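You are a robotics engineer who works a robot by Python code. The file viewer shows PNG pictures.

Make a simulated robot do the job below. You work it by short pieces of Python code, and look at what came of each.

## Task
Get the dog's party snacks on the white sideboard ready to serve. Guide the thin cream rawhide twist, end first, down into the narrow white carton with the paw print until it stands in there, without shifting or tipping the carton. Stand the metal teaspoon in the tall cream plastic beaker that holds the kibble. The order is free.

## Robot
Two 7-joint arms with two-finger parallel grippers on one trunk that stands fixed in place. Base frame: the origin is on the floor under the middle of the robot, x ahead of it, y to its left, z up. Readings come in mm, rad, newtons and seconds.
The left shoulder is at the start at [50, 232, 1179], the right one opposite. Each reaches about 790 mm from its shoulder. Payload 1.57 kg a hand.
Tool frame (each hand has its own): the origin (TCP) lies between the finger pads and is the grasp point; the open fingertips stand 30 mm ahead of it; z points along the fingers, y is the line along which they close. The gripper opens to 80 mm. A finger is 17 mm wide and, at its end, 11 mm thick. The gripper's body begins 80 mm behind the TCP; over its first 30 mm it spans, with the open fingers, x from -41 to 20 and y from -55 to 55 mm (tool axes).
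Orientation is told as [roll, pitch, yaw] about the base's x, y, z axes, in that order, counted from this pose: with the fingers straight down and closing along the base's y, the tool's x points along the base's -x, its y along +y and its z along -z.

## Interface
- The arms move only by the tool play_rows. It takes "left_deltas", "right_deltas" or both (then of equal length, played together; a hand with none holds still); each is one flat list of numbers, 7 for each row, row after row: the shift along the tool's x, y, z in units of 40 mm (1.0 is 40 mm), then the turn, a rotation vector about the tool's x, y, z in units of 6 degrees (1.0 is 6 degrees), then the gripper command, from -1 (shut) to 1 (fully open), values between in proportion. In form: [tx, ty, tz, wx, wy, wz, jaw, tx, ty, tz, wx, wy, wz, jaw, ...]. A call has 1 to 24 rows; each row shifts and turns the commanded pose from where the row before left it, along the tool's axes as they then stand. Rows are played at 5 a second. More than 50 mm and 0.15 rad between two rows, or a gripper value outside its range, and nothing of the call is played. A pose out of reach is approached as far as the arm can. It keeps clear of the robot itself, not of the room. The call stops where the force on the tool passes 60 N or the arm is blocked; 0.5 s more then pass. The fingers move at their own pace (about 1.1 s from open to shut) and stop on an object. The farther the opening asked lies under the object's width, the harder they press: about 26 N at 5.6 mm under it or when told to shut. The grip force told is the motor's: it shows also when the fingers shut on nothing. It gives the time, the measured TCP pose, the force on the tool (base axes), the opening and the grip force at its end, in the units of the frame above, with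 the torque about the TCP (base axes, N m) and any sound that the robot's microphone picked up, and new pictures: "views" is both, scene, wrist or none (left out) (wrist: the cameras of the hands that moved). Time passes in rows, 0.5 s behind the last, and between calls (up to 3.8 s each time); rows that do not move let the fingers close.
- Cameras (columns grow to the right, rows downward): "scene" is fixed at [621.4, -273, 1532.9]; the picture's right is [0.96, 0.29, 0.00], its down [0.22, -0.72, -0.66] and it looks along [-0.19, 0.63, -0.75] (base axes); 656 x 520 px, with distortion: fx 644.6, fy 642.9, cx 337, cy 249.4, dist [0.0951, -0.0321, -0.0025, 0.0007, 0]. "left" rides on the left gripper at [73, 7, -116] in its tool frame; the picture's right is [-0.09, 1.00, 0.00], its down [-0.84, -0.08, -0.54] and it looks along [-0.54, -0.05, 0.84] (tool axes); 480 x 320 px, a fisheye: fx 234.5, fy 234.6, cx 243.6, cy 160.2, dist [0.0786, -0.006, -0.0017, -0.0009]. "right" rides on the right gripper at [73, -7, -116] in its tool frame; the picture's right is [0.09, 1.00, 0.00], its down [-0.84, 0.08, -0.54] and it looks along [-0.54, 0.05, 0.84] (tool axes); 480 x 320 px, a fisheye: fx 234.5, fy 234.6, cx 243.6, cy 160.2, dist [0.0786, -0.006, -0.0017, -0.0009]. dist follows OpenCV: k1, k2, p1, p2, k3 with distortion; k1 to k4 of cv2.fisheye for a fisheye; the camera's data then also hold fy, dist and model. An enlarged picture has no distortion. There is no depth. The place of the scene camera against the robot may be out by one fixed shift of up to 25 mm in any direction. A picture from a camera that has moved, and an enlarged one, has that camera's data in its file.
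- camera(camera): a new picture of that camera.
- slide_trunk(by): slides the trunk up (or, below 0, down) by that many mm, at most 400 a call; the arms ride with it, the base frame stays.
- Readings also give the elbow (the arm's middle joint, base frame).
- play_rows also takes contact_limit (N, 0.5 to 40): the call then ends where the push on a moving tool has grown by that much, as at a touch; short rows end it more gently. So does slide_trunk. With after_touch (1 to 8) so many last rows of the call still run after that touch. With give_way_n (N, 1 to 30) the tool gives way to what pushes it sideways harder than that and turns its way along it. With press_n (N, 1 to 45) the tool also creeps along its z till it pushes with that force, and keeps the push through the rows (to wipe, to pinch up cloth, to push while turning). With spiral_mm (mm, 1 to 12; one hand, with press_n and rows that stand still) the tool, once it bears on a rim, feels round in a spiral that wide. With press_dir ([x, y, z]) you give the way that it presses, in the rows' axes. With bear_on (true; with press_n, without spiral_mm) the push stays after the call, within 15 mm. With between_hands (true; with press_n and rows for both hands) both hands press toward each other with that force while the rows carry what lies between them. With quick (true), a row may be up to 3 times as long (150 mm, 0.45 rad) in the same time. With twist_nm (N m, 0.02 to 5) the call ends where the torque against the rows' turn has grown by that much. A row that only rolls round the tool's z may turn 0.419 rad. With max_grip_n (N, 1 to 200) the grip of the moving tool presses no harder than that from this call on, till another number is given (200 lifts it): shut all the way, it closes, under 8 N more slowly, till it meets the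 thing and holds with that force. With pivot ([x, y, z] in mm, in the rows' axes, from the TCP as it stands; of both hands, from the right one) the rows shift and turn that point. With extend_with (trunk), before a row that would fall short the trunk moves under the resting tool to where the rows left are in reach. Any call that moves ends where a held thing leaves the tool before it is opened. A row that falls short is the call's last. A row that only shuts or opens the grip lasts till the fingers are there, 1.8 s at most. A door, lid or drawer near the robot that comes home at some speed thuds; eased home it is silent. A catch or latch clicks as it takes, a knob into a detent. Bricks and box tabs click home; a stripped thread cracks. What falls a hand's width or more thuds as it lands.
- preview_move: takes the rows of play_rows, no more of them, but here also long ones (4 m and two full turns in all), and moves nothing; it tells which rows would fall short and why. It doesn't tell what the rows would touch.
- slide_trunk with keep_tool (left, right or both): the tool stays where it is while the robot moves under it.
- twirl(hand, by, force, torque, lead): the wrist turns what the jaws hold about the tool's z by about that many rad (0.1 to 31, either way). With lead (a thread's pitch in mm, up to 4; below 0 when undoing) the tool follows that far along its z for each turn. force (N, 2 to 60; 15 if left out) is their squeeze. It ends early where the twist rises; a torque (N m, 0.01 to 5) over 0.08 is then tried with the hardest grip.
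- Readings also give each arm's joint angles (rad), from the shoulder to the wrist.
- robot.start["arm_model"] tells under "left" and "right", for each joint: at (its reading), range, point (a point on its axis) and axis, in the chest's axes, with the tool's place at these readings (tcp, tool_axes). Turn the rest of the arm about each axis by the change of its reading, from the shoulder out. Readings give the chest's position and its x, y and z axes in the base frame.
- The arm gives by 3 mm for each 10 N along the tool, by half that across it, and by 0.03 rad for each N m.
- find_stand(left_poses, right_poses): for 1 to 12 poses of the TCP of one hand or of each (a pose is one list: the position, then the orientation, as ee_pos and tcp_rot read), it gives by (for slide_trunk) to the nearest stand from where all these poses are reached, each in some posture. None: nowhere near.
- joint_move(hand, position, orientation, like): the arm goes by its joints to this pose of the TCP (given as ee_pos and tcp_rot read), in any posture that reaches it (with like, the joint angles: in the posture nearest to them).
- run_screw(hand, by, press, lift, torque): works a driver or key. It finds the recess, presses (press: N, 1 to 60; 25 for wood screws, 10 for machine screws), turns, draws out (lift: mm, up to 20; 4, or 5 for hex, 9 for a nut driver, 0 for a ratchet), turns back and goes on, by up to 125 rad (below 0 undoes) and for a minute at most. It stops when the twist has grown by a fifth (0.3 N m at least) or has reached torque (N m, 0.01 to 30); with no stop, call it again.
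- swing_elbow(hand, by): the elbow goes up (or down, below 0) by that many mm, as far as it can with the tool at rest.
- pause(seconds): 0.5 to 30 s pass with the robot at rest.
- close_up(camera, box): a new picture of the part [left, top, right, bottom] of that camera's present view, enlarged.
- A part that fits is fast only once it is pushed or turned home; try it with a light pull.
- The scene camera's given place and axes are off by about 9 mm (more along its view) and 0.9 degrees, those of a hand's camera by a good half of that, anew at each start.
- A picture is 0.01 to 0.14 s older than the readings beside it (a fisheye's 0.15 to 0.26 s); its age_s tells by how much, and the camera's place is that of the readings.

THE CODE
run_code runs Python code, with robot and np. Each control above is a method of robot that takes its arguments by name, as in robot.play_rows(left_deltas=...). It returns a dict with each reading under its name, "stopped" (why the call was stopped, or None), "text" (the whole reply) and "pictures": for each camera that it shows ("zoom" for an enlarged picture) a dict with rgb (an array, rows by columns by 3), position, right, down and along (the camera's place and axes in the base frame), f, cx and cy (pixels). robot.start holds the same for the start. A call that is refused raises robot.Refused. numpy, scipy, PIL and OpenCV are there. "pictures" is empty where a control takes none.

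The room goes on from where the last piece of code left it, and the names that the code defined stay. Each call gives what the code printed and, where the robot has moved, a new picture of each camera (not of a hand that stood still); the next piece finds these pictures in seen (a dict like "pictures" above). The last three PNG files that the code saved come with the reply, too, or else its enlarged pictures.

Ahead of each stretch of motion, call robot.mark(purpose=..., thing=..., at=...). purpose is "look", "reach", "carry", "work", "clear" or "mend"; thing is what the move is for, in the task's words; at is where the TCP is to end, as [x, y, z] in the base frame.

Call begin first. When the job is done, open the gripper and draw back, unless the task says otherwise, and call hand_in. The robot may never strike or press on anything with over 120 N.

Request:
begin()

```text
The code runs in /workdir/runs/start0.
time: 0.0
left_ee_pos: [426.1, 376.3, 1083.0]
left_tcp_rot: [0.0, -0.001, 0.001]
left_force: [-1.2, -0.4, -0.4]
left_moment: [-0.01, -0.01, 0.01]
left_grip_width: 79.8
left_gripper_force: 0.1
left_joint angles: [-0.55, 2.18, 0.546, 1.672, 2.072, -1.436, 0.393]
left_elbow: [155.8, 467.1, 1321.8]
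right_ee_pos: [347.4, -13.4, 1108.9]
right_tcp_rot: [0.002, -0.003, -0.001]
right_force: [-0.6, 0.2, 0.3]
right_moment: [0.03, 0.02, -0.01]
right_grip_width: 80.0
right_gripper_force: 0.1
right_joint angles: [1.957, 0.29, -1.51, 1.787, -1.171, 1.653, -1.613]
right_elbow: [311.0, -295.9, 1284.3]
trunk travel left (down, up): [-347.0, 96.0]
chest position: [-0.0, 0.2, 1178.7]
chest axes: [[1.0, -0.0002, 0.0], [0.0002, 1.0, 0.0], [0.0, 0.0, 1.0]]
at 0 s; pictures: scene, right, left
```

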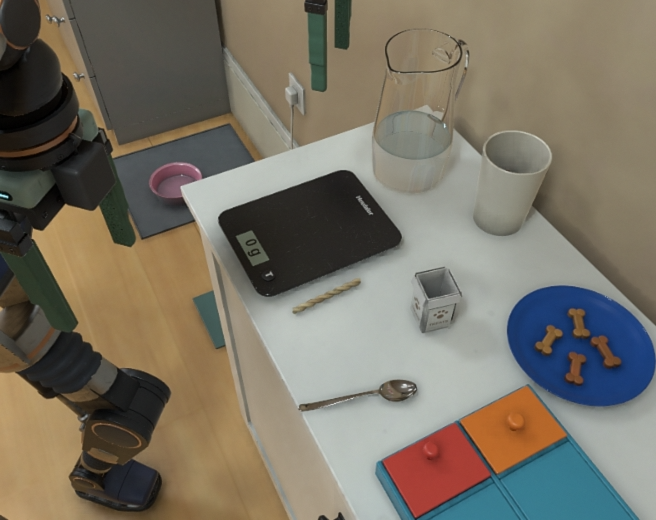

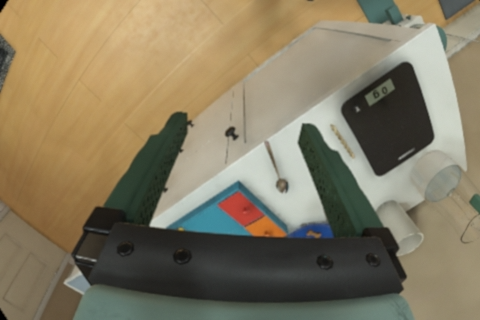

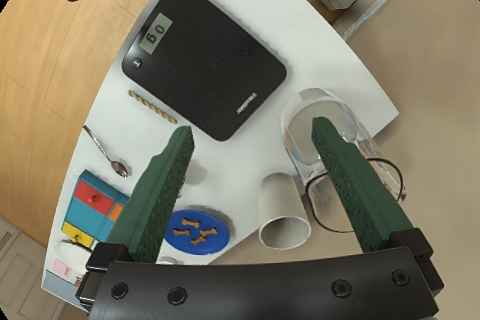

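```python
print(robot.start.keys())
for k,p in robot.start['pictures'].items():
    print(k,{a:b for a,b in p.items() if a!='rgb'})
print(robot.start['arm_model'])
from PIL import Image
z1=robot.close_up(camera='scene',box=[270,240,490,440])['pictures']['zoom']
print({a:b for a,b in z1.items() if a!='rgb'}, z1['rgb'].shape)
Image.fromarray(z1['rgb']).save('z1.png')
z2=robot.close_up(camera='scene',box=[390,245,490,345])['pictures']['zoom']
Image.fromarray(z2['rgb']).save('z2.png')
z3=robot.close_up(camera='scene',box=[450,110,580,245])['pictures']['zoom']
Image.fromarray(z3['rgb']).save('z3.png')
```

```text
dict_keys(['stopped', 'text', 'time', 'left_ee_pos', 'left_tcp_rot', 'left_force', 'left_moment', 'left_grip_width', 'left_gripper_force', 'left_joint angles', 'left_elbow', 'right_ee_pos', 'right_tcp_rot', 'right_force', 'right_moment', 'right_grip_width', 'right_gripper_force', 'right_joint angles', 'right_elbow', 'trunk travel left (down, up)', 'chest position', 'chest axes', 'pictures', 'arm_model'])
scene {'position': array([ 621.4, -273. , 1532.9]), 'right': array([0.9567, 0.291 , 0.    ]), 'down': array([ 0.219 , -0.72  , -0.6585]), 'along': array([-0.1917,  0.63  , -0.7525]), 'f': 644.6, 'cx': 337.0, 'cy': 249.4, 'fy': 642.9, 'dist': array([ 0.0951, -0.0321, -0.0025,  0.0007,  0.    ]), 'model': 'radial', 'age_s': 0.045}
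right {'position': array([ 273.2,  -20.9, 1226.4]), 'right': array([-0.0915,  0.9958,  0.0025]), 'down': array([0.8373, 0.0756, 0.5416]), 'along': array([ 0.5391,  0.0516, -0.8407]), 'f': 234.5, 'cx': 243.6, 'cy': 160.2, 'fy': 234.6, 'dist': array([ 0.0786, -0.006 , -0.0017, -0.0009]), 'model': 'fisheye', 'age_s': 0.243}
left {'position': array([ 355.1,  383.9, 1197.6]), 'right': array([0.0916, 0.9958, 0.0025]), 'down': array([ 0.8352, -0.0782,  0.5443]), 'along': array([ 0.5422, -0.0478, -0.8389]), 'f': 234.5, 'cx': 243.6, 'cy': 160.2, 'fy': 234.6, 'dist': array([ 0.0786, -0.006 , -0.0017, -0.0009]), 'model': 'fisheye', 'age_s': 0.159}
{'left': {'at': [-0.55013, 2.18009, 0.54576, 1.67168, 2.07223, -1.4371, 0.39235], 'range': [[-1.15192, 2.96706], [-0.40143, 2.56563], [-2.56563, 2.56563], [0.03491, 2.51327], [-2.86234, 2.86234], [-2.00713, 2.00713], [-3.00197, 3.00197]], 'point': [[50.0, 167.7, 0.0], [50.0, 232.1, 0.0], [76.4, 304.5, 43.1], [157.1, 467.7, 142.0], [248.5, 448.9, 139.4], [426.1, 375.6, 113.7], [426.2, 375.7, 58.7]], 'axis': [[0.0, -1.0, 0.0], [0.8525, 0.0, -0.5228], [-0.2991, -0.8201, -0.4878], [0.076, 0.4891, -0.8689], [-0.9162, 0.3781, 0.1326], [-0.3815, -0.9244, -0.0005], [-0.0008, -0.0002, 1.0]], 'slides': [False, False, False, False, False, False, False], 'tcp': [426.3, 375.7, -96.3], 'tool_axes': [[-1.0, -0.001, -0.0008], [-0.001, 1.0, 0.0002], [0.0008, 0.0002, -1.0]]}, 'right': {'at': [1.95704, 0.2899, -1.50901, 1.78792, -1.17181, 1.65195, -1.61356], 'range': [[-1.15192, 2.96706], [-0.40143, 2.56563], [-2.56563, 2.56563], [0.03491, 2.51327], [-2.86234, 2.86234], [-2.00713, 2.00713], [-3.00197, 3.00197]], 'point': [[50.0, -167.7, 0.0], [50.0, -232.1, 0.0], [128.4, -257.3, 31.9], [316.2, -297.1, 109.6], [338.6, -207.8, 124.9], [347.2, -14.9, 141.0], [347.2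, -14.8, 86.0]], 'axis': [[0.0, -1.0, 0.0], [0.3767, 0.0, -0.9263], [0.8877, -0.2858, 0.361], [-0.3923, -0.0591, 0.9179], [0.0441, 0.9956, 0.083], [-0.999, 0.0443, -0.0008], [0.0009, 0.0019, -1.0]], 'slides': [False, False, False, False, False, False, False], 'tcp': [347.4, -14.5, -69.0], 'tool_axes': [[-1.0, 0.0016, -0.0009], [0.0016, 1.0, 0.0019], [0.0009, 0.0019, -1.0]]}}
{'position': array([ 621.4, -273. , 1532.9]), 'right': array([0.9567, 0.291 , 0.    ]), 'down': array([ 0.219 , -0.72  , -0.6585]), 'along': array([-0.1917,  0.63  , -0.7525]), 'f': 1685.2, 'cx': 216.6, 'cy': 24.4, 'age_s': 0.045} (521, 656, 3)
at 0 s; pictures: z1.png, z2.png, z3.png
```

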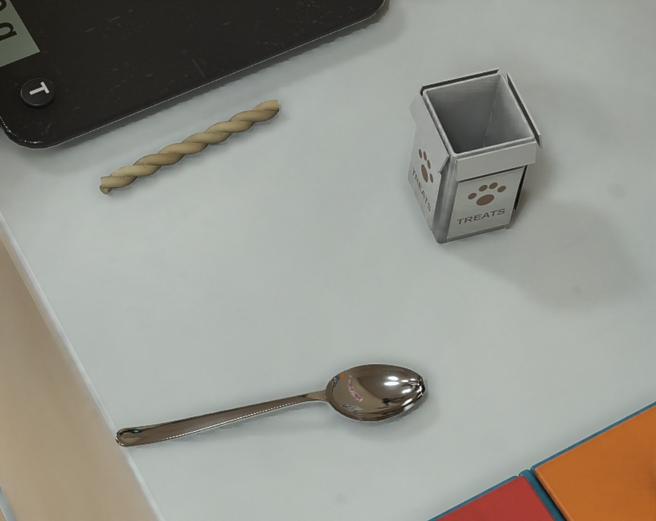

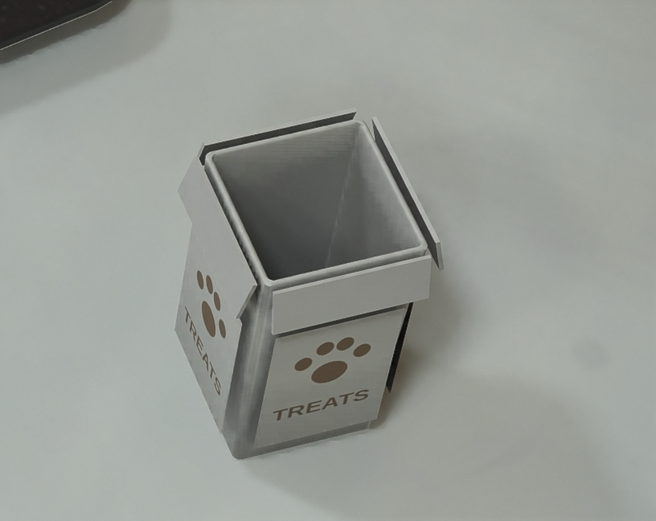

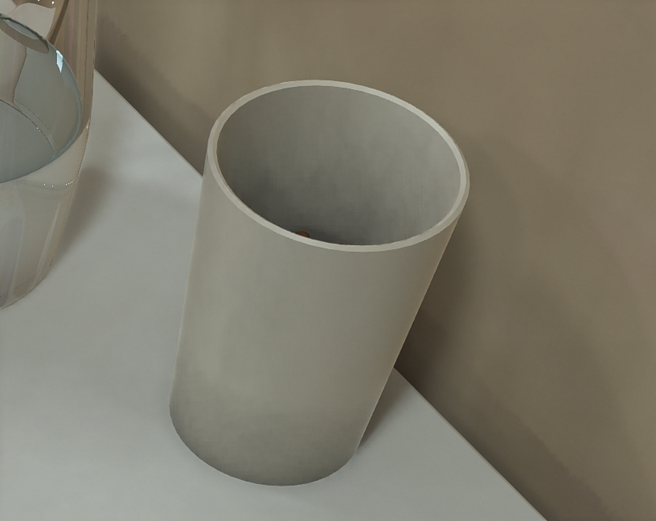

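```python
import cv2
from scipy.spatial.transform import Rotation as Rot
np.set_printoptions(precision=3,suppress=True)
def ray(p,u,v):
    K=np.array([[p['f'],0,p['cx']],[0,p.get('fy',p['f']),p['cy']],[0,0,1]])
    pt=np.array([[[u,v]]],float)
    if p.get('model')=='fisheye':
        x,y=cv2.fisheye.undistortPoints(pt,K,np.array(p['dist'],float))[0,0]
    elif p.get('model')=='radial':
        x,y=cv2.undistortPoints(pt,K,np.array(p['dist'],float))[0,0]
    else:
        x,y=(u-p['cx'])/p['f'],(v-p['cy'])/p['f']
    d=x*np.array(p['right'])+y*np.array(p['down'])+np.array(p['along'])
    return np.array(p['position'],float),d/np.linalg.norm(d)
def proj(p,P):
    P=np.atleast_2d(np.array(P,float))-p['position']
    c=np.stack([P@p['right'],P@p['down'],P@p['along']],1)
    K=np.array([[p['f'],0,p['cx']],[0,p.get('fy',p['f']),p['cy']],[0,0,1]])
    if p.get('model')=='fisheye':
        o=cv2.fisheye.projectPoints(c[None],np.zeros(3),np.zeros(3),K,np.array(p['dist'],float))[0][0]
    else:
        o=cv2.projectPoints(c,np.zeros(3),np.zeros(3),K,np.array(p.get('dist',np.zeros(5)),float))[0][:,0]
    return o
def onz(p,u,v,z):
    o,d=ray(p,u,v); return o+d*(z-o[2])/d[2]
def tri(*rs):
    A=np.zeros((3,3));b=np.zeros(3)
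    for o,d in rs:
        M=np.eye(3)-np.outer(d,d);A+=M;b+=M@o
    P=np.linalg.solve(A,b)
    return P,[round(float(np.linalg.norm(np.cross(P-o,d))),1) for o,d in rs]
def zoom(cam,box,name):
    z=robot.close_up(camera=cam,box=box)['pictures']['zoom']
    Image.fromarray(z['rgb']).save(name); return z
S0=robot.start['pictures']
l1=zoom('left',[70,75,220,195],'l1.png')
l2=zoom('left',[230,160,350,260],'l2.png')
r1=zoom('right',[250,105,380,205],'r1.png')
print(l1['rgb'].shape,l2['rgb'].shape,r1['rgb'].shape)
```

```text
(480, 480, 3) (480, 480, 3) (480, 480, 3)
at 0 s; pictures: l1.png, l2.png, r1.png
```

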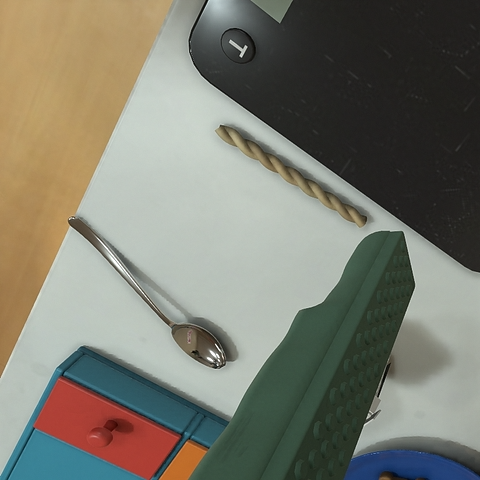

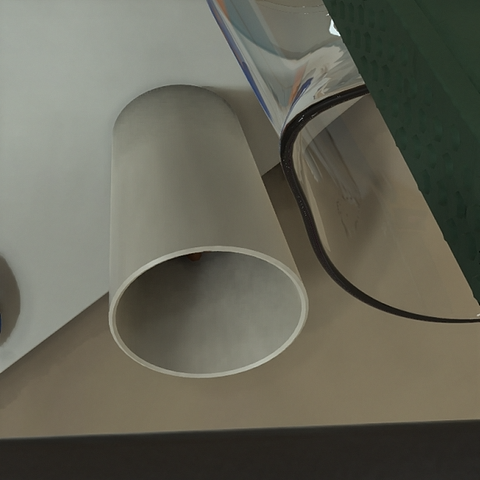

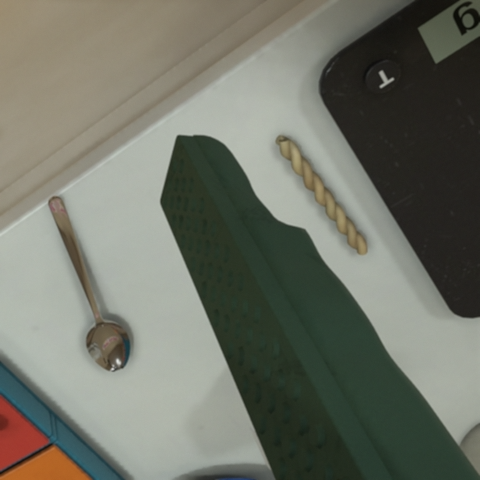

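```python
pts={'T':((38,91),(238,46),(385,77)),
'tw_near':((102,185),(219,130),(281,139)),
'tw_far':((279,106),(365,223),(363,252)),
'sp_end':((117,437),(71,218),(55,197)),
'sp_tip':((426,385),(224,366),(116,371)),
'sp_neck':((327,396),(172,326),(100,322))}
for k,(a,b,c) in pts.items():
    ra,rb,rc=ray(z1,*a),ray(l1,*b),ray(r1,*c)
    print(k,tri(ra,rb,rc),'LR',tri(rb,rc),'SL',tri(ra,rb),'SR',tri(ra,rc))
```

```text
T (array([385.341, 212.803, 850.975]), [15.3, 9.0, 15.7]) LR (array([393.891, 208.867, 827.37 ]), [0.3, 0.3]) SL (array([383.132, 221.855, 861.005]), [7.5, 7.5]) SR (array([382.601, 192.075, 879.262]), [11.6, 11.6])
tw_near (array([430.608, 177.247, 835.7  ]), [14.0, 9.2, 15.4]) LR (array([441.212, 171.68 , 811.501]), [0.6, 0.6]) SL (array([428.319, 186.955, 844.385]), [6.6, 6.6]) SR (array([425.706, 160.806, 860.453]), [11.1, 11.1])
tw_far (array([499.734, 250.878, 835.296]), [13.5, 6.6, 16.3]) LR (array([512.875, 247.824, 810.518]), [0.6, 0.6]) SL (array([496.209, 259.132, 846.235]), [2.8, 2.8]) SR (array([494.638, 236.51 , 851.948]), [13.2, 13.2])
sp_end (array([479.529,  54.946, 830.372]), [9.9, 8.5, 11.5]) LR (array([490.596,  46.506, 811.029]), [0.2, 0.2]) SL (array([477.698,  63.469, 833.18 ]), [5.8, 5.8]) SR (array([473.859,  46.451, 849.726]), [6.7, 6.7])
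sp_tip (array([605.189, 115.601, 836.069]), [10.2, 6.0, 13.4]) LR (array([620.185, 107.704, 816.718]), [0.8, 0.8]) SL (array([602.571, 124.498, 841.048]), [1.5, 1.5]) SR (array([599.084, 107.867, 848.452]), [10.3, 10.3])
sp_neck (array([563.266,  95.521, 840.014]), [9.5, 6.0, 12.3]) LR (array([575.445,  87.563, 822.35 ]), [1.4, 1.4]) SL (array([561.473, 103.952, 844.94 ]), [2.2, 2.2]) SR (array([557.814,  88.842, 851.515]), [9.4, 9.4])
at 0 s; pictures: none, as the robot has not moved
```

```python
f1=zoom('scene',[270,0,390,100],'f1.png')
f2=zoom('scene',[10,195,180,345],'f2.png')
f3=zoom('scene',[170,120,420,320],'f3.png')
```

```text
at 0 s; pictures: f1.png, f2.png, f3.png
```

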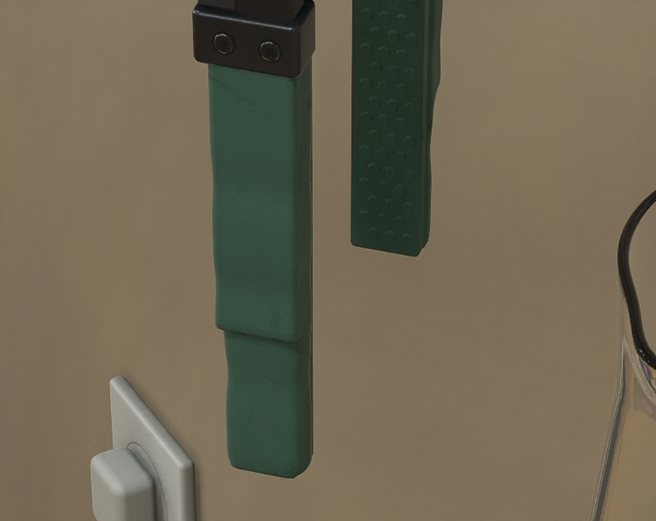

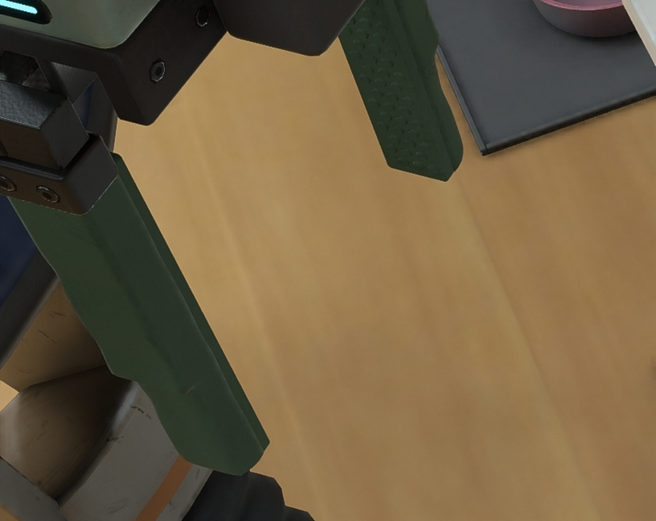

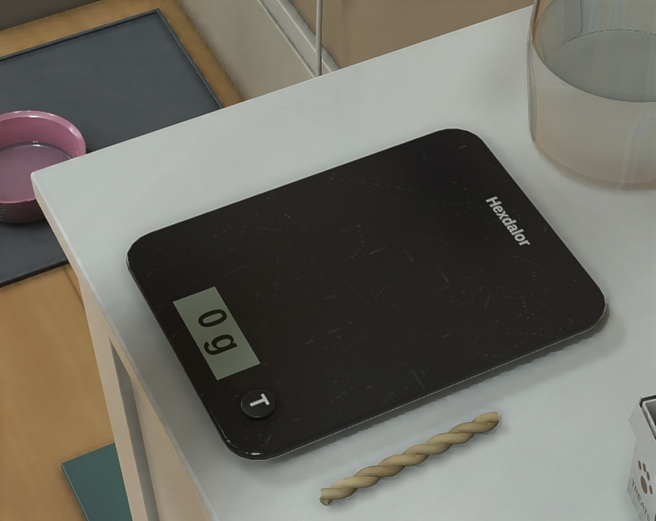

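```python
l3=zoom('left',[105,0,305,160],'l3.png')
r2=zoom('right',[330,10,480,190],'r2.png')
r3=zoom('right',[350,140,480,270],'r3.png')
```

```text
at 0 s; pictures: l3.png, r2.png, r3.png
```

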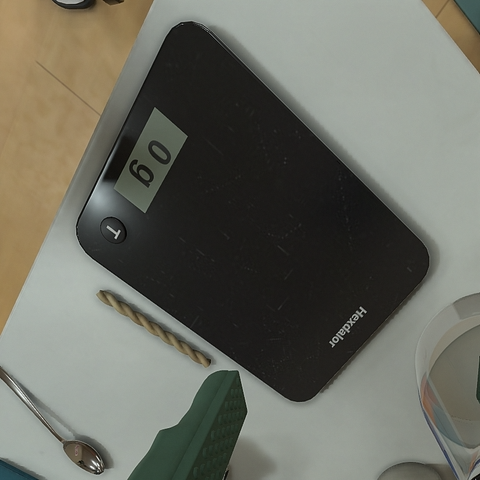

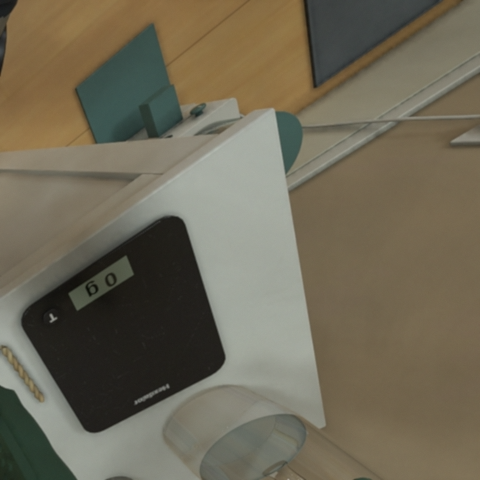

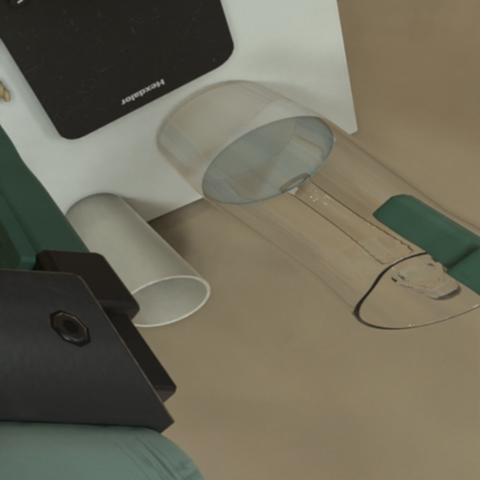

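```python
from scipy.optimize import least_squares
obs=[] # (cam,pic,name,u,v)
for k,(a,b,c) in pts.items():
    obs+= [('scene',z1,k,*a),('left',l1,k,*b),('right',r1,k,*c)]
more={'d1':((173,301),(155,107),(127,256)),'d2':((214,286),(188,136),(134,274)),'d3':((260,363),(145,213),(77,310)),'d4':((218,380),(113,188),(68,293)),
'H':((492,201),(363,311),(167,386)),'r':((525,244),(332,345),(135,404))}
for k,(a,b,c) in more.items():
    obs+= [('scene',f3,k,*a),('left',l3,k,*b),('right',r2,k,*c)]
obs+=[('scene',f3,'corner',31,173),('right',r2,'corner',274,108),('right',r2,'corner2',325,427),('left',S0['left'],'corner2',399,113)]
known=[('scene',f1,(417.6,416.2,1053),352,245),('scene',f1,(434.6,416.2,1053),419,256),('scene',f1,(434.6,336.4,1053),312,457),
('scene',f2,(338.9,26.6,1078.9),388,166),('scene',f2,(355.9,26.6,1078.9),446,181),('scene',f2,(355.9,-53.4,1078.9),269,441),
('left',l1,(417.6,336.4,1053),403,232),('left',l1,(434.6,336.4,1053),414,287),
('right',r1,(338.9,26.6,1078.9),178,136),('right',r1,(355.9,26.6,1078.9),161,203)]
for c,p,P,u,v in known: print(c,proj(p,P),u,v,p['f'])
cams=['scene','left','right']
names=sorted({o[2] for o in obs})
def corr(p,c):
    R=Rot.from_rotvec(c[3:]).as_matrix();q=dict(p)
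    q['position']=p['position']+c[:3]
    for k in('right','down','along'): q[k]=R@p[k]
    return q
X0=np.concatenate([np.zeros(18)]+[tri(*[ray(o[1],o[3],o[4]) for o in obs if o[2]==n])[0] for n in names])
def res(X):
    C={c:X[6*i:6*i+6] for i,c in enumerate(cams)};P={n:X[18+3*i:21+3*i] for i,n in enumerate(names)}
    r=[]
    for c,p,n,u,v in obs: r+=list((proj(corr(p,C[c]),P[n])[0]-(u,v))/(2 if n in pts else 1.2))
    for c,p,Q,u,v in known:
        d=np.linalg.norm(Q-p['position']); r+=list((proj(corr(p,C[c]),Q)[0]-(u,v))/(p['f']/d*1.2))
    r+=list(C['scene'][:3]/15)+list(C['scene'][3:]/0.01)
    for c in cams[1:]: r+=list(C[c][:3]/3)+list(C[c][3:]/0.005)
    return np.array(r)
s=least_squares(res,X0,x_scale=np.array(([1]*3+[.002]*3)*3+[1]*(3*len(names))))
C={c:s.x[6*i:6*i+6] for i,c in enumerate(cams)};print(C, s.cost)
for i,n in enumerate(names): print(n,s.x[18+3*i:21+3*i])
print(s.fun.round(1))
```

```text
scene [[388.146 387.079]] 352 245 3445.0
scene [[455.649 398.871]] 419 256 3445.0
scene [[359.029 593.348]] 312 457 3445.0
scene [[454.633 270.558]] 388 166 2246.3
scene [[513.539 285.406]] 446 181 2246.3
scene [[353.832 538.338]] 269 441 2246.3
left [[380.829 233.587]] 403 232 598.4
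left [[395.232 289.351]] 414 287 598.4
right [[174.308 157.86 ]] 178 136 773.0
right [[156.808 227.636]] 161 203 773.0
{'scene': array([  5.565,  -0.003, -29.844,  -0.004,  -0.013,   0.001]), 'left': array([ 0.767, -5.957, -2.526, -0.005, -0.   ,  0.007]), 'right': array([ 3.243, -1.787,  4.087,  0.008, -0.   ,  0.006])} 19.633846837290612
H [467.682 383.753 837.445]
T [394.477 207.589 839.03 ]
corner [198.694 343.884 817.071]
corner2 [517.33  658.256 820.467]
d1 [326.301 259.405 837.603]
d2 [342.976 276.17  837.221]
d3 [385.403 233.295 837.13 ]
d4 [368.634 216.222 837.023]
r [494.24  356.234 838.224]
sp_end [490.833  48.604 820.832]
sp_neck [574.65   89.522 831.669]
sp_tip [616.01  109.854 828.361]
tw_far [509.852 246.135 823.814]
tw_near [440.6   171.844 824.193]
[ 0.  -0.2  0.   0.1 -0.2 -0.2  0.1  0.5 -0.2 -0.4  0.5  0.4 -0.2 -0.
  0.1  0.5 -0.  -0.3 -0.2  0.   0.2  0.3  0.  -0.  -0.   0.3 -0.2  0.5
  0.5 -0.3 -0.8  0.1  0.8  0.3 -0.3  0.7  0.1 -0.1 -0.1  0.1 -0.1 -0.3
  0.2  0.1 -0.1 -0.2  0.2  0.1 -0.1  0.2 -0.  -0.   0.3  0.2 -0.7  0.2
  0.3  0.5  0.4  0.3  0.7 -0.3 -0.5 -1.1 -0.2  0.4  0.7 -0.3 -0.7 -0.5
  0.1 -0.7 -0.   0.1  0.2  0.1  0.1 -0.2 -0.1  0.3 -1.1  0.2 -0.6  0.5
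  0.3 -1.3 -0.3  0.3  0.4  0.4  1.1 -0.7 -0.3 -0.2  0.2  0.3 -0.8 -0.1
 -0.9  0.5  0.4 -0.  -2.  -0.4 -1.3  0.1  0.3 -2.  -0.8 -1.1 -0.1  1.5
  1.1 -0.6  1.4  1.7 -0.1  1.1]
at 0 s; pictures: none, as the robot has not moved
```

```python
ZT=819
cs=lambda p:corr(p,C['scene'])
Z2=cs(z2)
b=onz(Z2,236,460,ZT);print('carton bottom near corner',b, onz(Z2,372,430,ZT), onz(Z2,176,333,ZT))
for h in (50,55,60,65,70,75,80):
    q=[onz(Z2,u,v,ZT+h) for u,v in [(267,285),(428,251),(360,121),(207,154)]]
    print(h,np.array(q)[:,:2].round(1).tolist(),np.mean(q,0), [round(np.linalg.norm(q[i]-q[i-1]),1) for i in range(4)])
# beaker
Z3=cs(z3);L2=corr(l2,C['left']);R3=corr(r3,C['right'])
rimS=[(208,145),(318,80),(469,180),(370,251),(250,94),(420,110),(250,215),(440,230)]
rimL=[(109,315),(210,246),(308,305),(205,378),(140,268),(280,262),(140,362),(280,352)]
rimR=[(210,290),(180,276),(150,326),(195,311),(140,287)]
def rb(x):
    r=[]
    for p,l in((Z3,rimS),(L2,rimL),(R3,rimR)):
        for u,v in l: r.append(np.linalg.norm(onz(p,u,v,x[2])[:2]-x[:2])-x[3])
    return r
sb=least_squares(rb,[640,400,950,40]);print(sb.x,np.round(sb.fun,1))
bs=np.array([onz(Z3,u,v,ZT) for u,v in[(170,410),(185,445),(230,477),(280,486),(330,475),(355,450)]])
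s2=least_squares(lambda x:np.linalg.norm(bs[:,:2]-x[:2],axis=1)-x[2],[640,400,30]);print(s2.x,s2.fun)
print('kibble',tri(ray(Z3,302,233)) if 0 else [onz(Z3,302,233,z) for z in (840,850,860,870,880)], [onz(L2,196,257,z) for z in (840,850,860,870,880)])
P={n:s.x[18+3*i:21+3*i] for i,n in enumerate(names)}
print(np.linalg.norm(P['tw_far']-P['tw_near']),np.linalg.norm(P['sp_tip']-P['sp_end']))
z4=zoom('scene',[285,260,370,330],'z4.png');z5=zoom('scene',[290,355,425,440],'z5.png')
l4=zoom('left',[75,115,140,185],'l4.png')
```

```text
carton bottom near corner [605.238 191.573 819.   ] [635.187 210.074 819.   ] [583.01  224.069 819.   ]
50 [[603.6, 207.6], [637.9, 228.8], [615.2, 263.1], [581.7, 241.8]] [609.587 235.34  869.   ] [np.float64(40.6), np.float64(40.4), np.float64(41.2), np.float64(39.7)]
55 [[603.7, 203.8], [637.8, 224.9], [615.3, 258.9], [582.0, 237.7]] [609.724 231.332 874.   ] [np.float64(40.3), np.float64(40.1), np.float64(40.9), np.float64(39.4)]
60 [[603.9, 200.0], [637.8, 220.9], [615.4, 254.7], [582.4, 233.7]] [609.861 227.323 879.   ] [np.float64(40.0), np.float64(39.8), np.float64(40.5), np.float64(39.1)]
65 [[604.1, 196.2], [637.7, 216.9], [615.4, 250.5], [582.8, 229.6]] [609.998 223.314 884.   ] [np.float64(39.6), np.float64(39.4), np.float64(40.2), np.float64(38.8)]
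70 [[604.3, 192.4], [637.6, 213.0], [615.5, 246.2], [583.1, 225.6]] [610.136 219.306 889.   ] [np.float64(39.3), np.float64(39.1), np.float64(39.9), np.float64(38.4)]
75 [[604.5, 188.6], [637.5, 209.0], [615.6, 242.0], [583.5, 221.5]] [610.273 215.297 894.   ] [np.float64(39.0), np.float64(38.8), np.float64(39.6), np.float64(38.1)]
80 [[604.7, 184.9], [637.4, 205.1], [615.7, 237.8], [583.8, 217.5]] [610.41  211.288 899.   ] [np.float64(38.7), np.float64(38.5), np.float64(39.2), np.float64(37.8)]
[668.354 420.186 945.416  43.801] [ 0.4  0.1 -0.5  0.3 -0.3 -0.3  0.1 -0.5 -0.2 -0.6  0.3  1.7 -0.5 -0.5
 -0.2  0.7  0.3  0.2 -1.5  0.2  0.8]
[667.922 421.182  35.492] [-0.044 -0.009  0.204 -0.216  0.021  0.044]
kibble [array([667.209, 504.258, 840.   ]), array([666.602, 492.536, 850.   ]), array([665.995, 480.814, 860.   ]), array([665.388, 469.091, 870.   ]), array([664.781, 457.369, 880.   ])] [array([747.598, 430.521, 840.   ]), array([736.566, 429.04 , 850.   ]), array([725.533, 427.56 , 860.   ]), array([714.501, 426.079, 870.   ]), array([703.469, 424.598, 880.   ])]
101.56330524673949 139.56204638235428
at 0 s; pictures: z4.png, z5.png, l4.png
```

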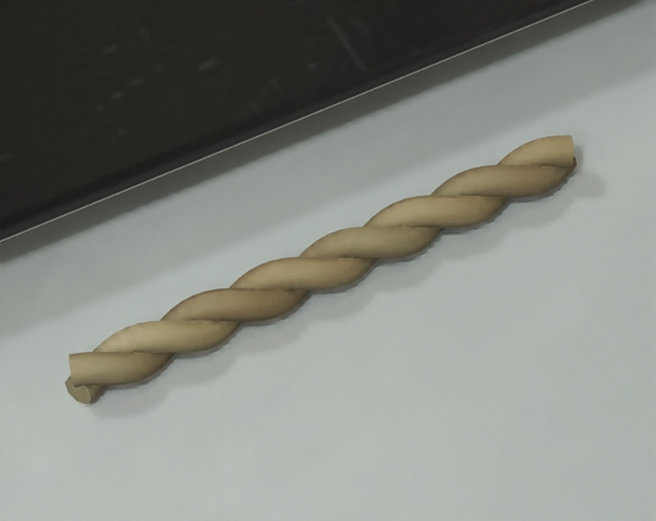

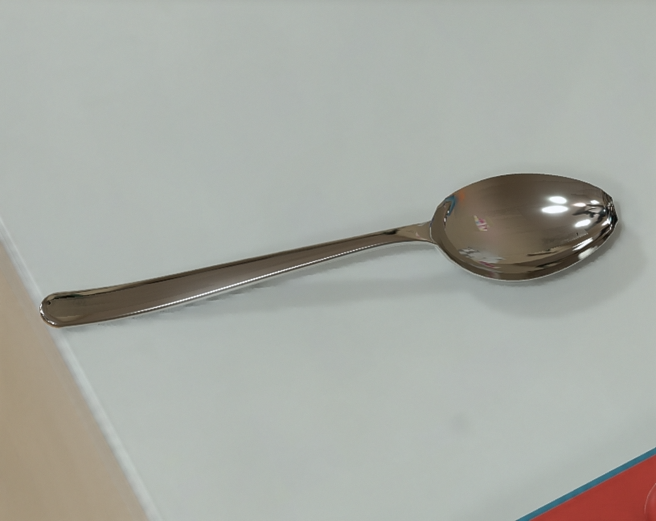

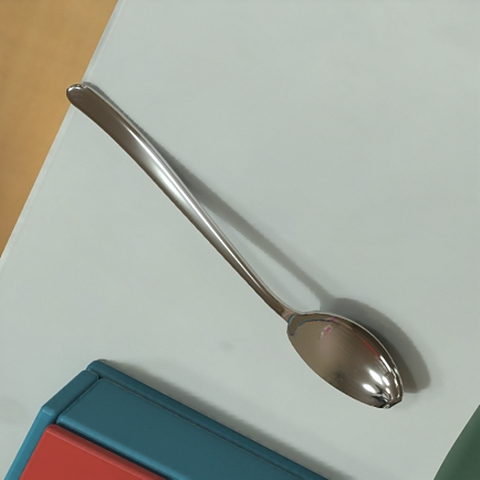

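```python
Z4=cs(z4);Z5=cs(z5);SS=cs(S0['scene'])
a=onz(Z4,76,378,ZT+5);b=onz(Z4,574,152,ZT+5);d=(b-a)/np.linalg.norm(b-a);n=np.array([-d[1],d[0],0])
print(a,b,np.linalg.norm(b-a),np.degrees(np.arctan2(d[1],d[0])))
print('scale edge',[(onz(Z4,u,v,z)-a)@n for u,v in[(0,240),(590,2)] for z in(ZT+10,ZT+18)])
L1=corr(l1,C['left'])
print('scale edge L',[(onz(L1,u,v,z)-a)@n for u,v in[(230,97),(340,180)] for z in(ZT+10,ZT+18)])
print('dia',np.linalg.norm(a-Z4['position'])*48/Z4['f'])
pb=np.array([onz(SS,u,v,ZT) for u,v in[(374,170),(385,186),(408,193),(432,188),(447,172)]])
print('pitcher',least_squares(lambda x:np.linalg.norm(pb[:,:2]-x[:2],axis=1)-x[2],[520,500,60]).x,[onz(SS,424,50,z) for z in(1000,1020,1040,1060)])
R0=np.diag([-1.,1,-1])
def Rrpy(r): return Rot.from_euler('xyz',r).as_matrix()@R0
def rpy(R): return Rot.from_matrix(R@R0.T).as_euler('xyz')
def Rt(yaw,fwd,roll=0): # deg; fwd: tool z tilted forward from down
    return Rot.from_euler('z',yaw,degrees=True).as_matrix()@Rot.from_euler('y',-fwd,degrees=True).as_matrix()@R0@Rot.from_euler('z',roll,degrees=True).as_matrix()
def jaw(w): return float(np.clip(w/40-1,-1,1))
def rows_from(p,R,poses):
    out=[]
    for q,Q,w in poses:
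        out+=list(R.T@(q-p)/40)+list(np.degrees(Rot.from_matrix(R.T@Q).as_rotvec())/6)+[jaw(w)]
        p,R=q,Q
    return [float(x) for x in out]
def ease(n,k=0.5):
    t=np.arange(1,n+1)/n; return (1-k)*t+k*(3*t*t-2*t**3)
def seg(p,R,w,q,Q,w2,n,k=0.6):
    rv=Rot.from_matrix(R.T@Q).as_rotvec()
    return [(p+(q-p)*t,R@Rot.from_rotvec(rv*t).as_matrix(),w+(w2-w)*t) for t in ease(n,k)]
st=robot.start
p0=np.array(st['left_ee_pos']);Rc=Rrpy(st['left_tcp_rot'])
for th in(10,15,20,25):
    Rg=Rt(47,-th)
    g=b-d*13
    tcp=g-Rg[:,2]*28
    Rf=Rt(10,90-th); tf=np.array([610,219,912])-Rf[:,2]*28
    ps=seg(p0,Rc,80,tcp+[0,0,70],Rg,28,4)+seg(tcp+[0,0,70],Rg,28,tcp,Rg,28,2)+seg(tcp,Rg,28,tcp+[0,0,80],Rg,28,1)+seg(tcp+[0,0,80],Rg,0,tf+[0,0,90],Rf,0,6)+seg(tf+[0,0,90],Rf,0,tf,Rf,0,2)
    print(th,robot.preview_move(left_deltas=rows_from(p0,Rc,ps))['text'])
```

```text
[440.779 172.499 824.   ] [509.666 246.132 824.   ] 100.83277976007241 46.9072755612624
scale edge [np.float64(29.590564507140538), np.float64(24.01345497497066), np.float64(25.12612851130204), np.float64(19.602004940210627)]
scale edge L [np.float64(24.57187898281263), np.float64(28.457231904492527), np.float64(19.334819378301304), np.float64(23.334620273659464)]
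dia 8.358828172138795
pitcher [521.244 490.615  57.453] [array([ 514.138,  529.612, 1000.   ]), array([ 518.624,  497.702, 1020.   ]), array([ 523.11 ,  465.793, 1040.   ]), array([ 527.595,  433.883, 1060.   ])]
10 left hand would fall short: row 4, 5, 6, 7, 8, 12, 13, 14, 15 (row 4: joint 1, 2 at its end (1 is at the shoulder); short by 18.0 mm and 0.07 rad; another posture of the arm reaches the last pose; with extend_with the robot looks for a place from which the rows are in reach)
15 left hand would fall short: row 4, 5, 6, 7, 8, 12, 13, 14, 15 (row 4: joint 1, 2 at its end (1 is at the shoulder); short by 27.0 mm and 0.105 rad; another posture of the arm reaches the last pose; with extend_with the robot looks for a place from which the rows are in reach)
20 left hand would fall short: row 4, 5, 6, 7, 8, 13, 14, 15 (row 4: joint 1, 2 at its end (1 is at the shoulder); short by 38.0 mm and 0.14 rad; another posture of the arm reaches the last pose; with extend_with the robot looks for a place from which the rows are in reach)
25 left hand would fall short: row 3, 4, 5, 6, 7, 8, 9, 14, 15 (row 3: joint 1, 2 at its end (1 is at the shoulder); short by 6.0 mm and 0.017 rad; another posture of the arm reaches the last pose; with extend_with the robot looks for a place from which the rows are in reach)
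at 0 s; pictures: scene
```

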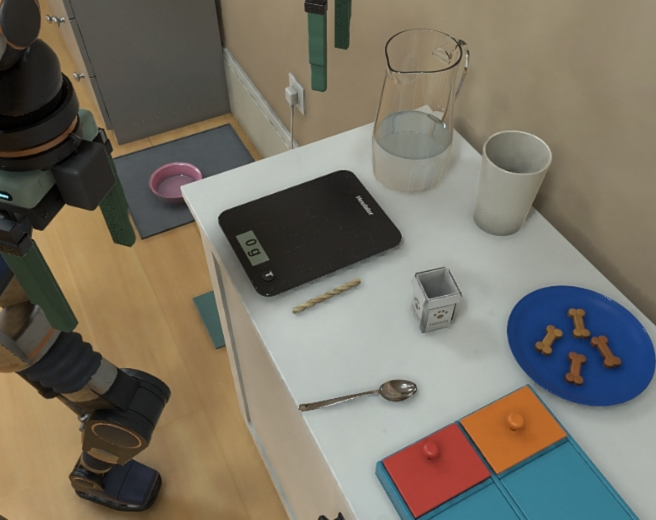

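```python
AM=robot.start['arm_model']
def rotm(a,t):
    K=np.array([[0,-a[2],a[1]],[a[2],0,-a[0]],[-a[1],a[0],0]]);return np.eye(3)+np.sin(t)*K+(1-np.cos(t))*K@K
def fk(h,q,cz=1178.7):
    m=AM[h];R=np.eye(3);t=np.array([0,0.2,cz]);pts_=[];ax=[]
    for i in range(7):
        p=np.array(m['point'][i]);a_=np.array(m['axis'][i]);a_=a_/np.linalg.norm(a_)
        pts_.append(R@p+t);ax.append(R@a_)
        Ri=rotm(a_,q[i]-m['at'][i]);t=t+R@(p-Ri@p);R=R@Ri
    return R@np.array(m['tcp'])+t,R@np.array(m['tool_axes']).T,np.array(pts_),np.array(ax)
def ik(h,p,R,q0,cz=1178.7,w=0.3):
    rg=np.array(AM[h]['range'])
    def f(q):
        a_,B,_,_=fk(h,q,cz);return np.r_[(a_-p),200*Rot.from_matrix(B@R.T).as_rotvec(),w*(q-q0)]
    s=least_squares(f,np.clip(q0,rg[:,0]+.04,rg[:,1]-.04),bounds=(rg[:,0]+.03,rg[:,1]-.03),max_nfev=60)
    return s.x,np.linalg.norm(s.fun[:6])
def L(p,R): return [float(x) for x in list(p)+list(rpy(R))]
pr=np.array(st['right_ee_pos']);Rr=Rrpy(st['right_tcp_rot'])
qr=np.array(st['right_joint angles']);ql=np.array(st['left_joint angles'])
def track(h,q,ps,cz=1178.7,show=True):
    for p,R,w in ps:
        q,e=ik(h,p,R,q,cz)
        if show: print('  ',q.round(2),round(e,1),fk(h,q,cz)[2][3].round())
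    return q
th=30
Rg=Rt(47,th);tcp=a+d*13-Rg[:,2]*28
for h,p_,R_,q_,yaw in(('right',pr,Rr,qr,45),('left',p0,Rc,ql,-25)):
    Rf=Rt(yaw,90-th,180); tf=np.array([610,219,912])-Rf[:,2]*28
    ps=seg(p_,R_,80,tcp+[0,0,70],Rg,28,3)+seg(tcp+[0,0,70],Rg,28,tcp,Rg,28,1)+seg(tcp,Rg,28,tcp+[0,0,80],Rg,28,1)+seg(tcp+[0,0,80],Rg,0,tf+[0,0,90],Rf,0,5)+seg(tf+[0,0,90],Rf,0,tf,Rf,0,1)
    print(h,robot.preview_move(**{h+'_deltas':rows_from(p_,R_,ps)})['text']);track(h,q_,ps)
```

```text
right right hand would fall short: row 7, 8, 9, 10, 11 (row 7: the arm would meet the robot's body; short by 4.0 mm and 0.052 rad; another posture of the arm reaches the last pose; with extend_with the robot looks for a place from which the rows are in reach)
   [ 1.86  0.17 -1.59  1.76 -1.42  1.47 -1.78] 0.0 [ 331. -262. 1263.]
   [ 1.71  0.   -1.75  1.63 -1.76  1.17 -2.02] 0.0 [ 342. -213. 1217.]
   [ 1.59 -0.12 -1.85  1.43 -1.94  0.93 -2.23] 0.0 [ 340. -178. 1178.]
   [ 1.45 -0.15 -1.95  1.33 -2.06  0.83 -2.2 ] 0.0 [ 335. -168. 1136.]
   [ 1.6  -0.11 -1.83  1.44 -1.93  0.95 -2.24] 0.0 [ 341. -180. 1182.]
   [ 1.68 -0.19 -1.89  1.36 -1.92  0.97 -2.61] 0.0 [ 335. -157. 1203.]
   [ 1.97 -0.37 -2.23  1.34 -1.86  0.7  -2.97] 6.6 [ 302. -110. 1271.]
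   [ 2.06 -0.37 -2.46  1.43 -2.55  0.47 -2.97] 32.9 [ 295. -113. 1292.]
   [ 2.2  -0.37 -2.54  1.44 -2.83  0.3  -2.97] 83.6 [ 278. -114. 1325.]
   [ 2.33 -0.37 -2.54  1.49 -2.83  0.25 -2.97] 162.4 [ 258. -114. 1352.]
   [ 2.13 -0.37 -2.54  1.47 -2.83  0.37 -2.97] 190.3 [ 288. -114. 1308.]
left left hand would fall short: row 3, 4, 5, 6, 9, 10, 11 (row 3: joint 1, 2 at its end (1 is at the shoulder); short by 42.0 mm and 0.157 rad; another posture of the arm reaches the last pose; with extend_with the robot looks for a place from which the rows are in reach)
   [-0.6   2.27  0.52  1.92  1.9  -1.16  0.94] 0.0 [ 176.  451. 1333.]
   [-0.92  2.54  0.72  2.07  1.48 -1.11  1.92] 0.0 [ 258.  389. 1317.]
   [-1.12  2.54  0.86  2.12  1.23 -1.19  2.34] 47.0 [ 282.  388. 1276.]
   [-1.12  2.54  0.65  2.12  1.1  -0.94  2.42] 78.1 [ 281.  390. 1272.]
   [-1.12  2.54  0.89  2.12  1.25 -1.22  2.33] 43.3 [ 282.  387. 1276.]
   [-1.12  2.54  0.9   2.01  1.34 -1.13  2.48] 17.1 [ 282.  387. 1276.]
   [-1.12  2.41  0.92  1.9   1.42 -0.93  2.68] 0.0 [ 263.  416. 1268.]
   [-1.12  2.24  0.9   1.86  1.45 -0.63  2.97] 1.4 [ 232.  453. 1252.]
   [-0.81  2.54  0.28  1.84  2.51  0.13  2.59] 0.0 [ 241.  396. 1333.]
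   [-0.87  2.46  0.34  1.83  2.61  0.29  2.69] 0.0 [ 241.  412. 1314.]
   [-1.12  2.54  0.31  1.74  2.42  0.47  2.86] 5.0 [ 279.  395. 1268.]
at 0 s; pictures: scene
```

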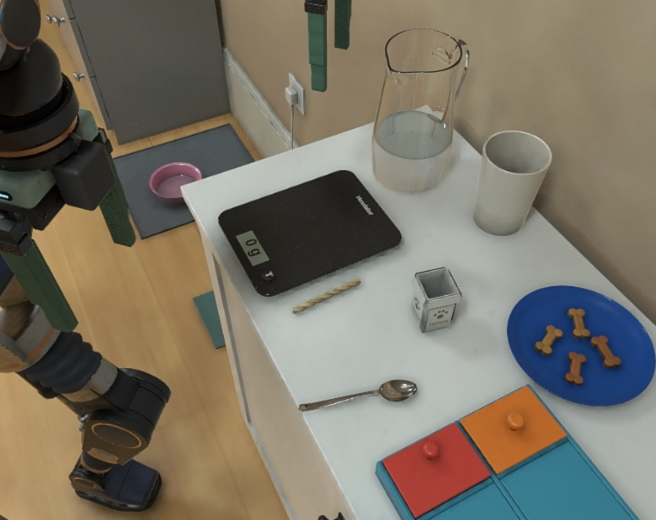

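```python
def segE(p,e,w,q,e2,w2,n,k=0.6):
    p,q,e,e2=map(lambda x:np.array(x,float),(p,q,e,e2))
    return [(p+(q-p)*t,Rt(*(e+(e2-e)*t)),w+(w2-w)*t) for t in ease(n,k)]
def tip2tcp(ps,off=28): return [(p-R[:,2]*off,R,w) for p,R,w in ps]
def prev(h,p_,R_,ps): return robot.preview_move(**{h+'_deltas':rows_from(p_,R_,ps)})['text']
U=np.array([0,0,1.])
for dz in (0,100,180):
  for th in (30,40):
    for yaw in (30,45,65):
        g=a+d*13+U*dz;f=np.array([610,219,912.+dz])
        eg=(47,th,0);ef=(yaw,90-th,180)
        ps=segE(pr-U*28,(0,0,0),80,g+U*70,eg,20,3)+segE(g+U*70,eg,20,g,eg,20,1)+segE(g,eg,0,g+U*80,eg,0,1)+segE(g+U*80,eg,0,f+U*90,ef,0,6)+segE(f+U*90,ef,0,f,ef,0,1)
        print('R',dz,th,yaw,prev('right',pr,Rr,tip2tcp(ps))[:170])
sd=P['sp_tip']-P['sp_end'];sd[2]=0;sd/=np.linalg.norm(sd);print(np.degrees(np.arctan2(sd[1],sd[0])))
for dz in (0,100,180,250):
  for th in (40,):
    for yaw,roll in ((15,180),(15,-180),(45,180),(45,-180)):
        g=P['sp_end']+sd*40+U*(dz+5);f=np.array([668,420,950.+dz])
        eg=(26,th,0);ef=(yaw,90-th,roll)
        ps=segE(p0-U*28,(0,0,0),80,g+U*70,eg,20,3)+segE(g+U*70,eg,20,g,eg,20,1)+segE(g,eg,0,g+U*80,eg,0,1)+segE(g+U*80,eg,0,f+U*120,ef,0,6)+segE(f+U*120,ef,0,f,ef,0,1)
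        print('L',dz,th,yaw,roll,prev('left',p0,Rc,tip2tcp(ps))[:170])
```

```text
R 0 30 30 every row is in reach
R 0 30 45 every row is in reach
R 0 30 65 every row is in reach
R 0 40 30 every row is in reach
R 0 40 45 every row is in reach
R 0 40 65 every row is in reach
R 100 30 30 every row is in reach
R 100 30 45 every row is in reach
R 100 30 65 every row is in reach
R 100 40 30 every row is in reach
R 100 40 45 every row is in reach
R 100 40 65 every row is in reach
R 180 30 30 every row is in reach
R 180 30 45 every row is in reach
R 180 30 65 every row is in reach
R 180 40 30 every row is in reach
R 180 40 45 every row is in reach
R 180 40 65 every row is in reach
26.07271008121831
L 0 40 15 180 left hand would fall short: row 2, 3, 4, 5, 6, 7, 8 (row 2: joint 1, 2 at its end (1 is at the shoulder); short by 17.0 mm and 0.035 rad; another posture of the arm reach
L 0 40 15 -180 left hand would fall short: row 2, 3, 4, 5, 6, 7, 8, 9, 10, 11, 12 (row 2: joint 1, 2 at its end (1 is at the shoulder); short by 17.0 mm and 0.035 rad; another posture o
L 0 40 45 180 left hand would fall short: row 2, 3, 4, 5, 6, 7, 8, 9, 12 (row 2: joint 1, 2 at its end (1 is at the shoulder); short by 17.0 mm and 0.035 rad; another posture of the ar
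L 0 40 45 -180 left hand would fall short: row 2, 3, 4, 5, 6, 7, 8, 9, 10, 11, 12 (row 2: joint 1, 2 at its end (1 is at the shoulder); short by 17.0 mm and 0.035 rad; another posture o
L 100 40 15 180 left hand would fall short: row 3, 4, 5, 6, 7, 8 (row 3: joint 1, 2 at its end (1 is at the shoulder); short by 96.0 mm and 0.227 rad; another posture of the arm reaches 
L 100 40 15 -180 left hand would fall short: row 3, 4, 5, 6, 7, 8, 9, 10, 11, 12 (row 3: joint 1, 2 at its end (1 is at the shoulder); short by 96.0 mm and 0.227 rad; another posture of t
L 100 40 45 180 left hand would fall short: row 3, 4, 5, 6, 7, 8 (row 3: joint 1, 2 at its end (1 is at the shoulder); short by 96.0 mm and 0.227 rad; another posture of the arm reaches 
L 100 40 45 -180 left hand would fall short: row 3, 4, 5, 6, 7, 8, 9, 10, 11, 12 (row 3: joint 1, 2 at its end (1 is at the shoulder); short by 96.0 mm and 0.227 rad; another posture of t
L 180 40 15 180 left hand would fall short: row 3, 4, 5, 6, 7, 8 (row 3: joint 1, 2 at its end (1 is at the shoulder); short by 89.0 mm and 0.227 rad; another posture of the arm reaches 
L 180 40 15 -180 left hand would fall short: row 3, 4, 5, 6, 7, 8, 9, 10, 11, 12 (row 3: joint 1, 2 at its end (1 is at the shoulder); short by 89.0 mm and 0.227 rad; another posture of t
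L 180 40 45 180 left hand would fall short: row 3, 4, 5, 6, 7, 8, 9, 11 (row 3: joint 1, 2 at its end (1 is at the shoulder); short by 89.0 mm and 0.227 rad; another posture of the arm r
L 180 40 45 -180 left hand would fall short: row 3, 4, 5, 6, 7, 8, 9, 10, 11, 12 (row 3: joint 1, 2 at its end (1 is at the shoulder); short by 89.0 mm and 0.227 rad; another posture of t
L 250 40 15 180 left hand would fall short: row 3, 4, 5, 6, 7, 8 (row 3: joint 1, 2 at its end (1 is at the shoulder); short by 96.0 mm and 0.227 rad; another posture of the arm reaches 
L 250 40 15 -180 left hand would fall short: row 3, 4, 5, 6, 7, 8, 9, 10, 11, 12 (row 3: joint 1, 2 at its end (1 is at the shoulder); short by 96.0 mm and 0.227 rad; another posture of t
L 250 40 45 180 left hand would fall short: row 3, 4, 5, 6, 7, 8, 9, 10, 11, 12 (row 3: joint 1, 2 at its end (1 is at the shoulder); short by 96.0 mm and 0.227 rad; another posture of t
L 250 40 45 -180 left hand would fall short: row 3, 4, 5, 6, 7, 8, 9, 10, 11, 12 (row 3: joint 1, 2 at its end (1 is at the shoulder); short by 96.0 mm and 0.227 rad; another posture of t
at 0 s; pictures: scene
```

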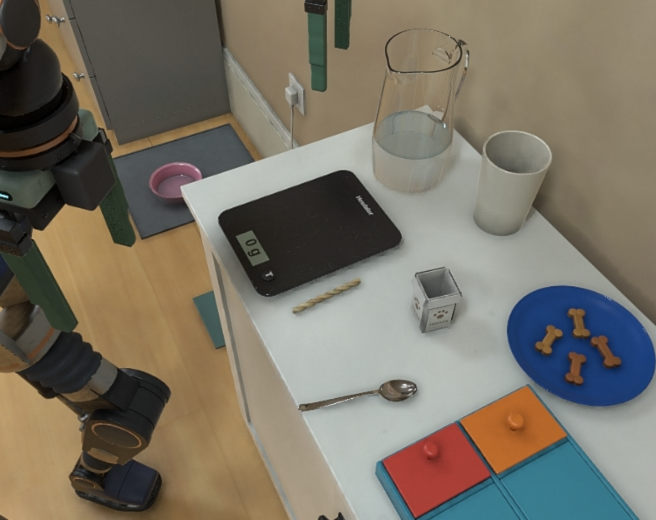

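```python
cur=dict(robot.start)
def pose(h): return np.array(cur[h+'_ee_pos']),Rrpy(cur[h+'_tcp_rot'])
def play(h,ps,**kw):
    global cur
    p,R=pose(h)
    r=robot.play_rows(**{h+'_deltas':rows_from(p,R,ps)},**kw);cur.update(r)
    print(r['stopped'],{k:r[k] for k in r if k.startswith(h) or k in('time','chest position') or 'sound' in k})
    return r
CO=np.array([8.5,0,30])  # low finger corner in tool frame
def pt2tcp(ps,o): return [(p-R@o,R,w) for p,R,w in ps]
eg=(47,20,0);ef=(42,70,180)
g=a+d*8;g[2]=ZT+1
f=np.array([610,219,914.])
c0=pr+Rr@CO
ps=segE(c0,(0,0,0),80,g+U*45,eg,22,3)+segE(g+U*45,eg,20,g,eg,20,1)+segE(g,eg,0,g+U*80,eg,0,1)+segE(g+U*80,eg,0,f+U*90,ef,0,6)+segE(f+U*90,ef,0,f,ef,0,1)
t=prev('right',pr,Rr,pt2tcp(ps,CO));print(t);track('right',qr,pt2tcp(ps,CO))
if t.startswith('every'):
    ps=pt2tcp(segE(c0,(0,0,0),80,g+U*45,eg,22,11,0.8),CO)
    robot.mark(purpose='reach',thing='rawhide twist',at=[float(x) for x in g-Rt(*eg)@CO])
    r=play('right',ps);print(ps[-1][0],rpy(ps[-1][1]))
```

```text
right hand would fall short: row 12 (row 12: joint 5 at its end (1 is at the shoulder); short by 79.0 mm and 0.0 rad; another posture of the arm reaches the last pose; with extend_with the robot looks for a place from which the rows are in reach)
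   [ 1.86  0.12 -1.61  1.69 -1.39  1.51 -1.81] 0.0 [ 333. -246. 1262.]
   [ 1.69 -0.09 -1.76  1.45 -1.64  1.25 -2.15] 0.0 [ 340. -185. 1210.]
   [ 1.53 -0.23 -1.83  1.18 -1.73  1.04 -2.47] 0.0 [ 332. -146. 1163.]
   [ 1.44 -0.26 -1.9   1.11 -1.78  0.97 -2.47] 0.0 [ 327. -139. 1137.]
   [ 1.6  -0.22 -1.78  1.21 -1.69  1.09 -2.47] 0.0 [ 333. -150. 1181.]
   [ 1.59 -0.17 -1.76  1.26 -1.78  1.04 -2.08] 0.0 [ 337. -163. 1181.]
   [ 1.53 -0.09 -1.69  1.31 -1.98  0.98 -1.47] 0.0 [ 341. -184. 1166.]
   [ 1.39 -0.03 -1.53  1.35 -2.28  0.95 -0.8 ] 0.0 [ 339. -202. 1125.]
   [ 1.18 -0.04 -1.31  1.33 -2.58  0.9  -0.23] 0.0 [ 323. -202. 1071.]
   [ 1.   -0.11 -1.1   1.26 -2.8   0.8   0.19] 0.0 [ 300. -183. 1029.]
   [ 1.28 -0.05 -1.51  1.19 -2.83  0.59  1.07] 1.2 [ 331. -197. 1096.]
   [ 0.62 -0.37 -0.55  0.99 -2.83  0.48 -0.26] 9.6 [ 222. -115.  969.]
at 0 s; pictures: scene
```

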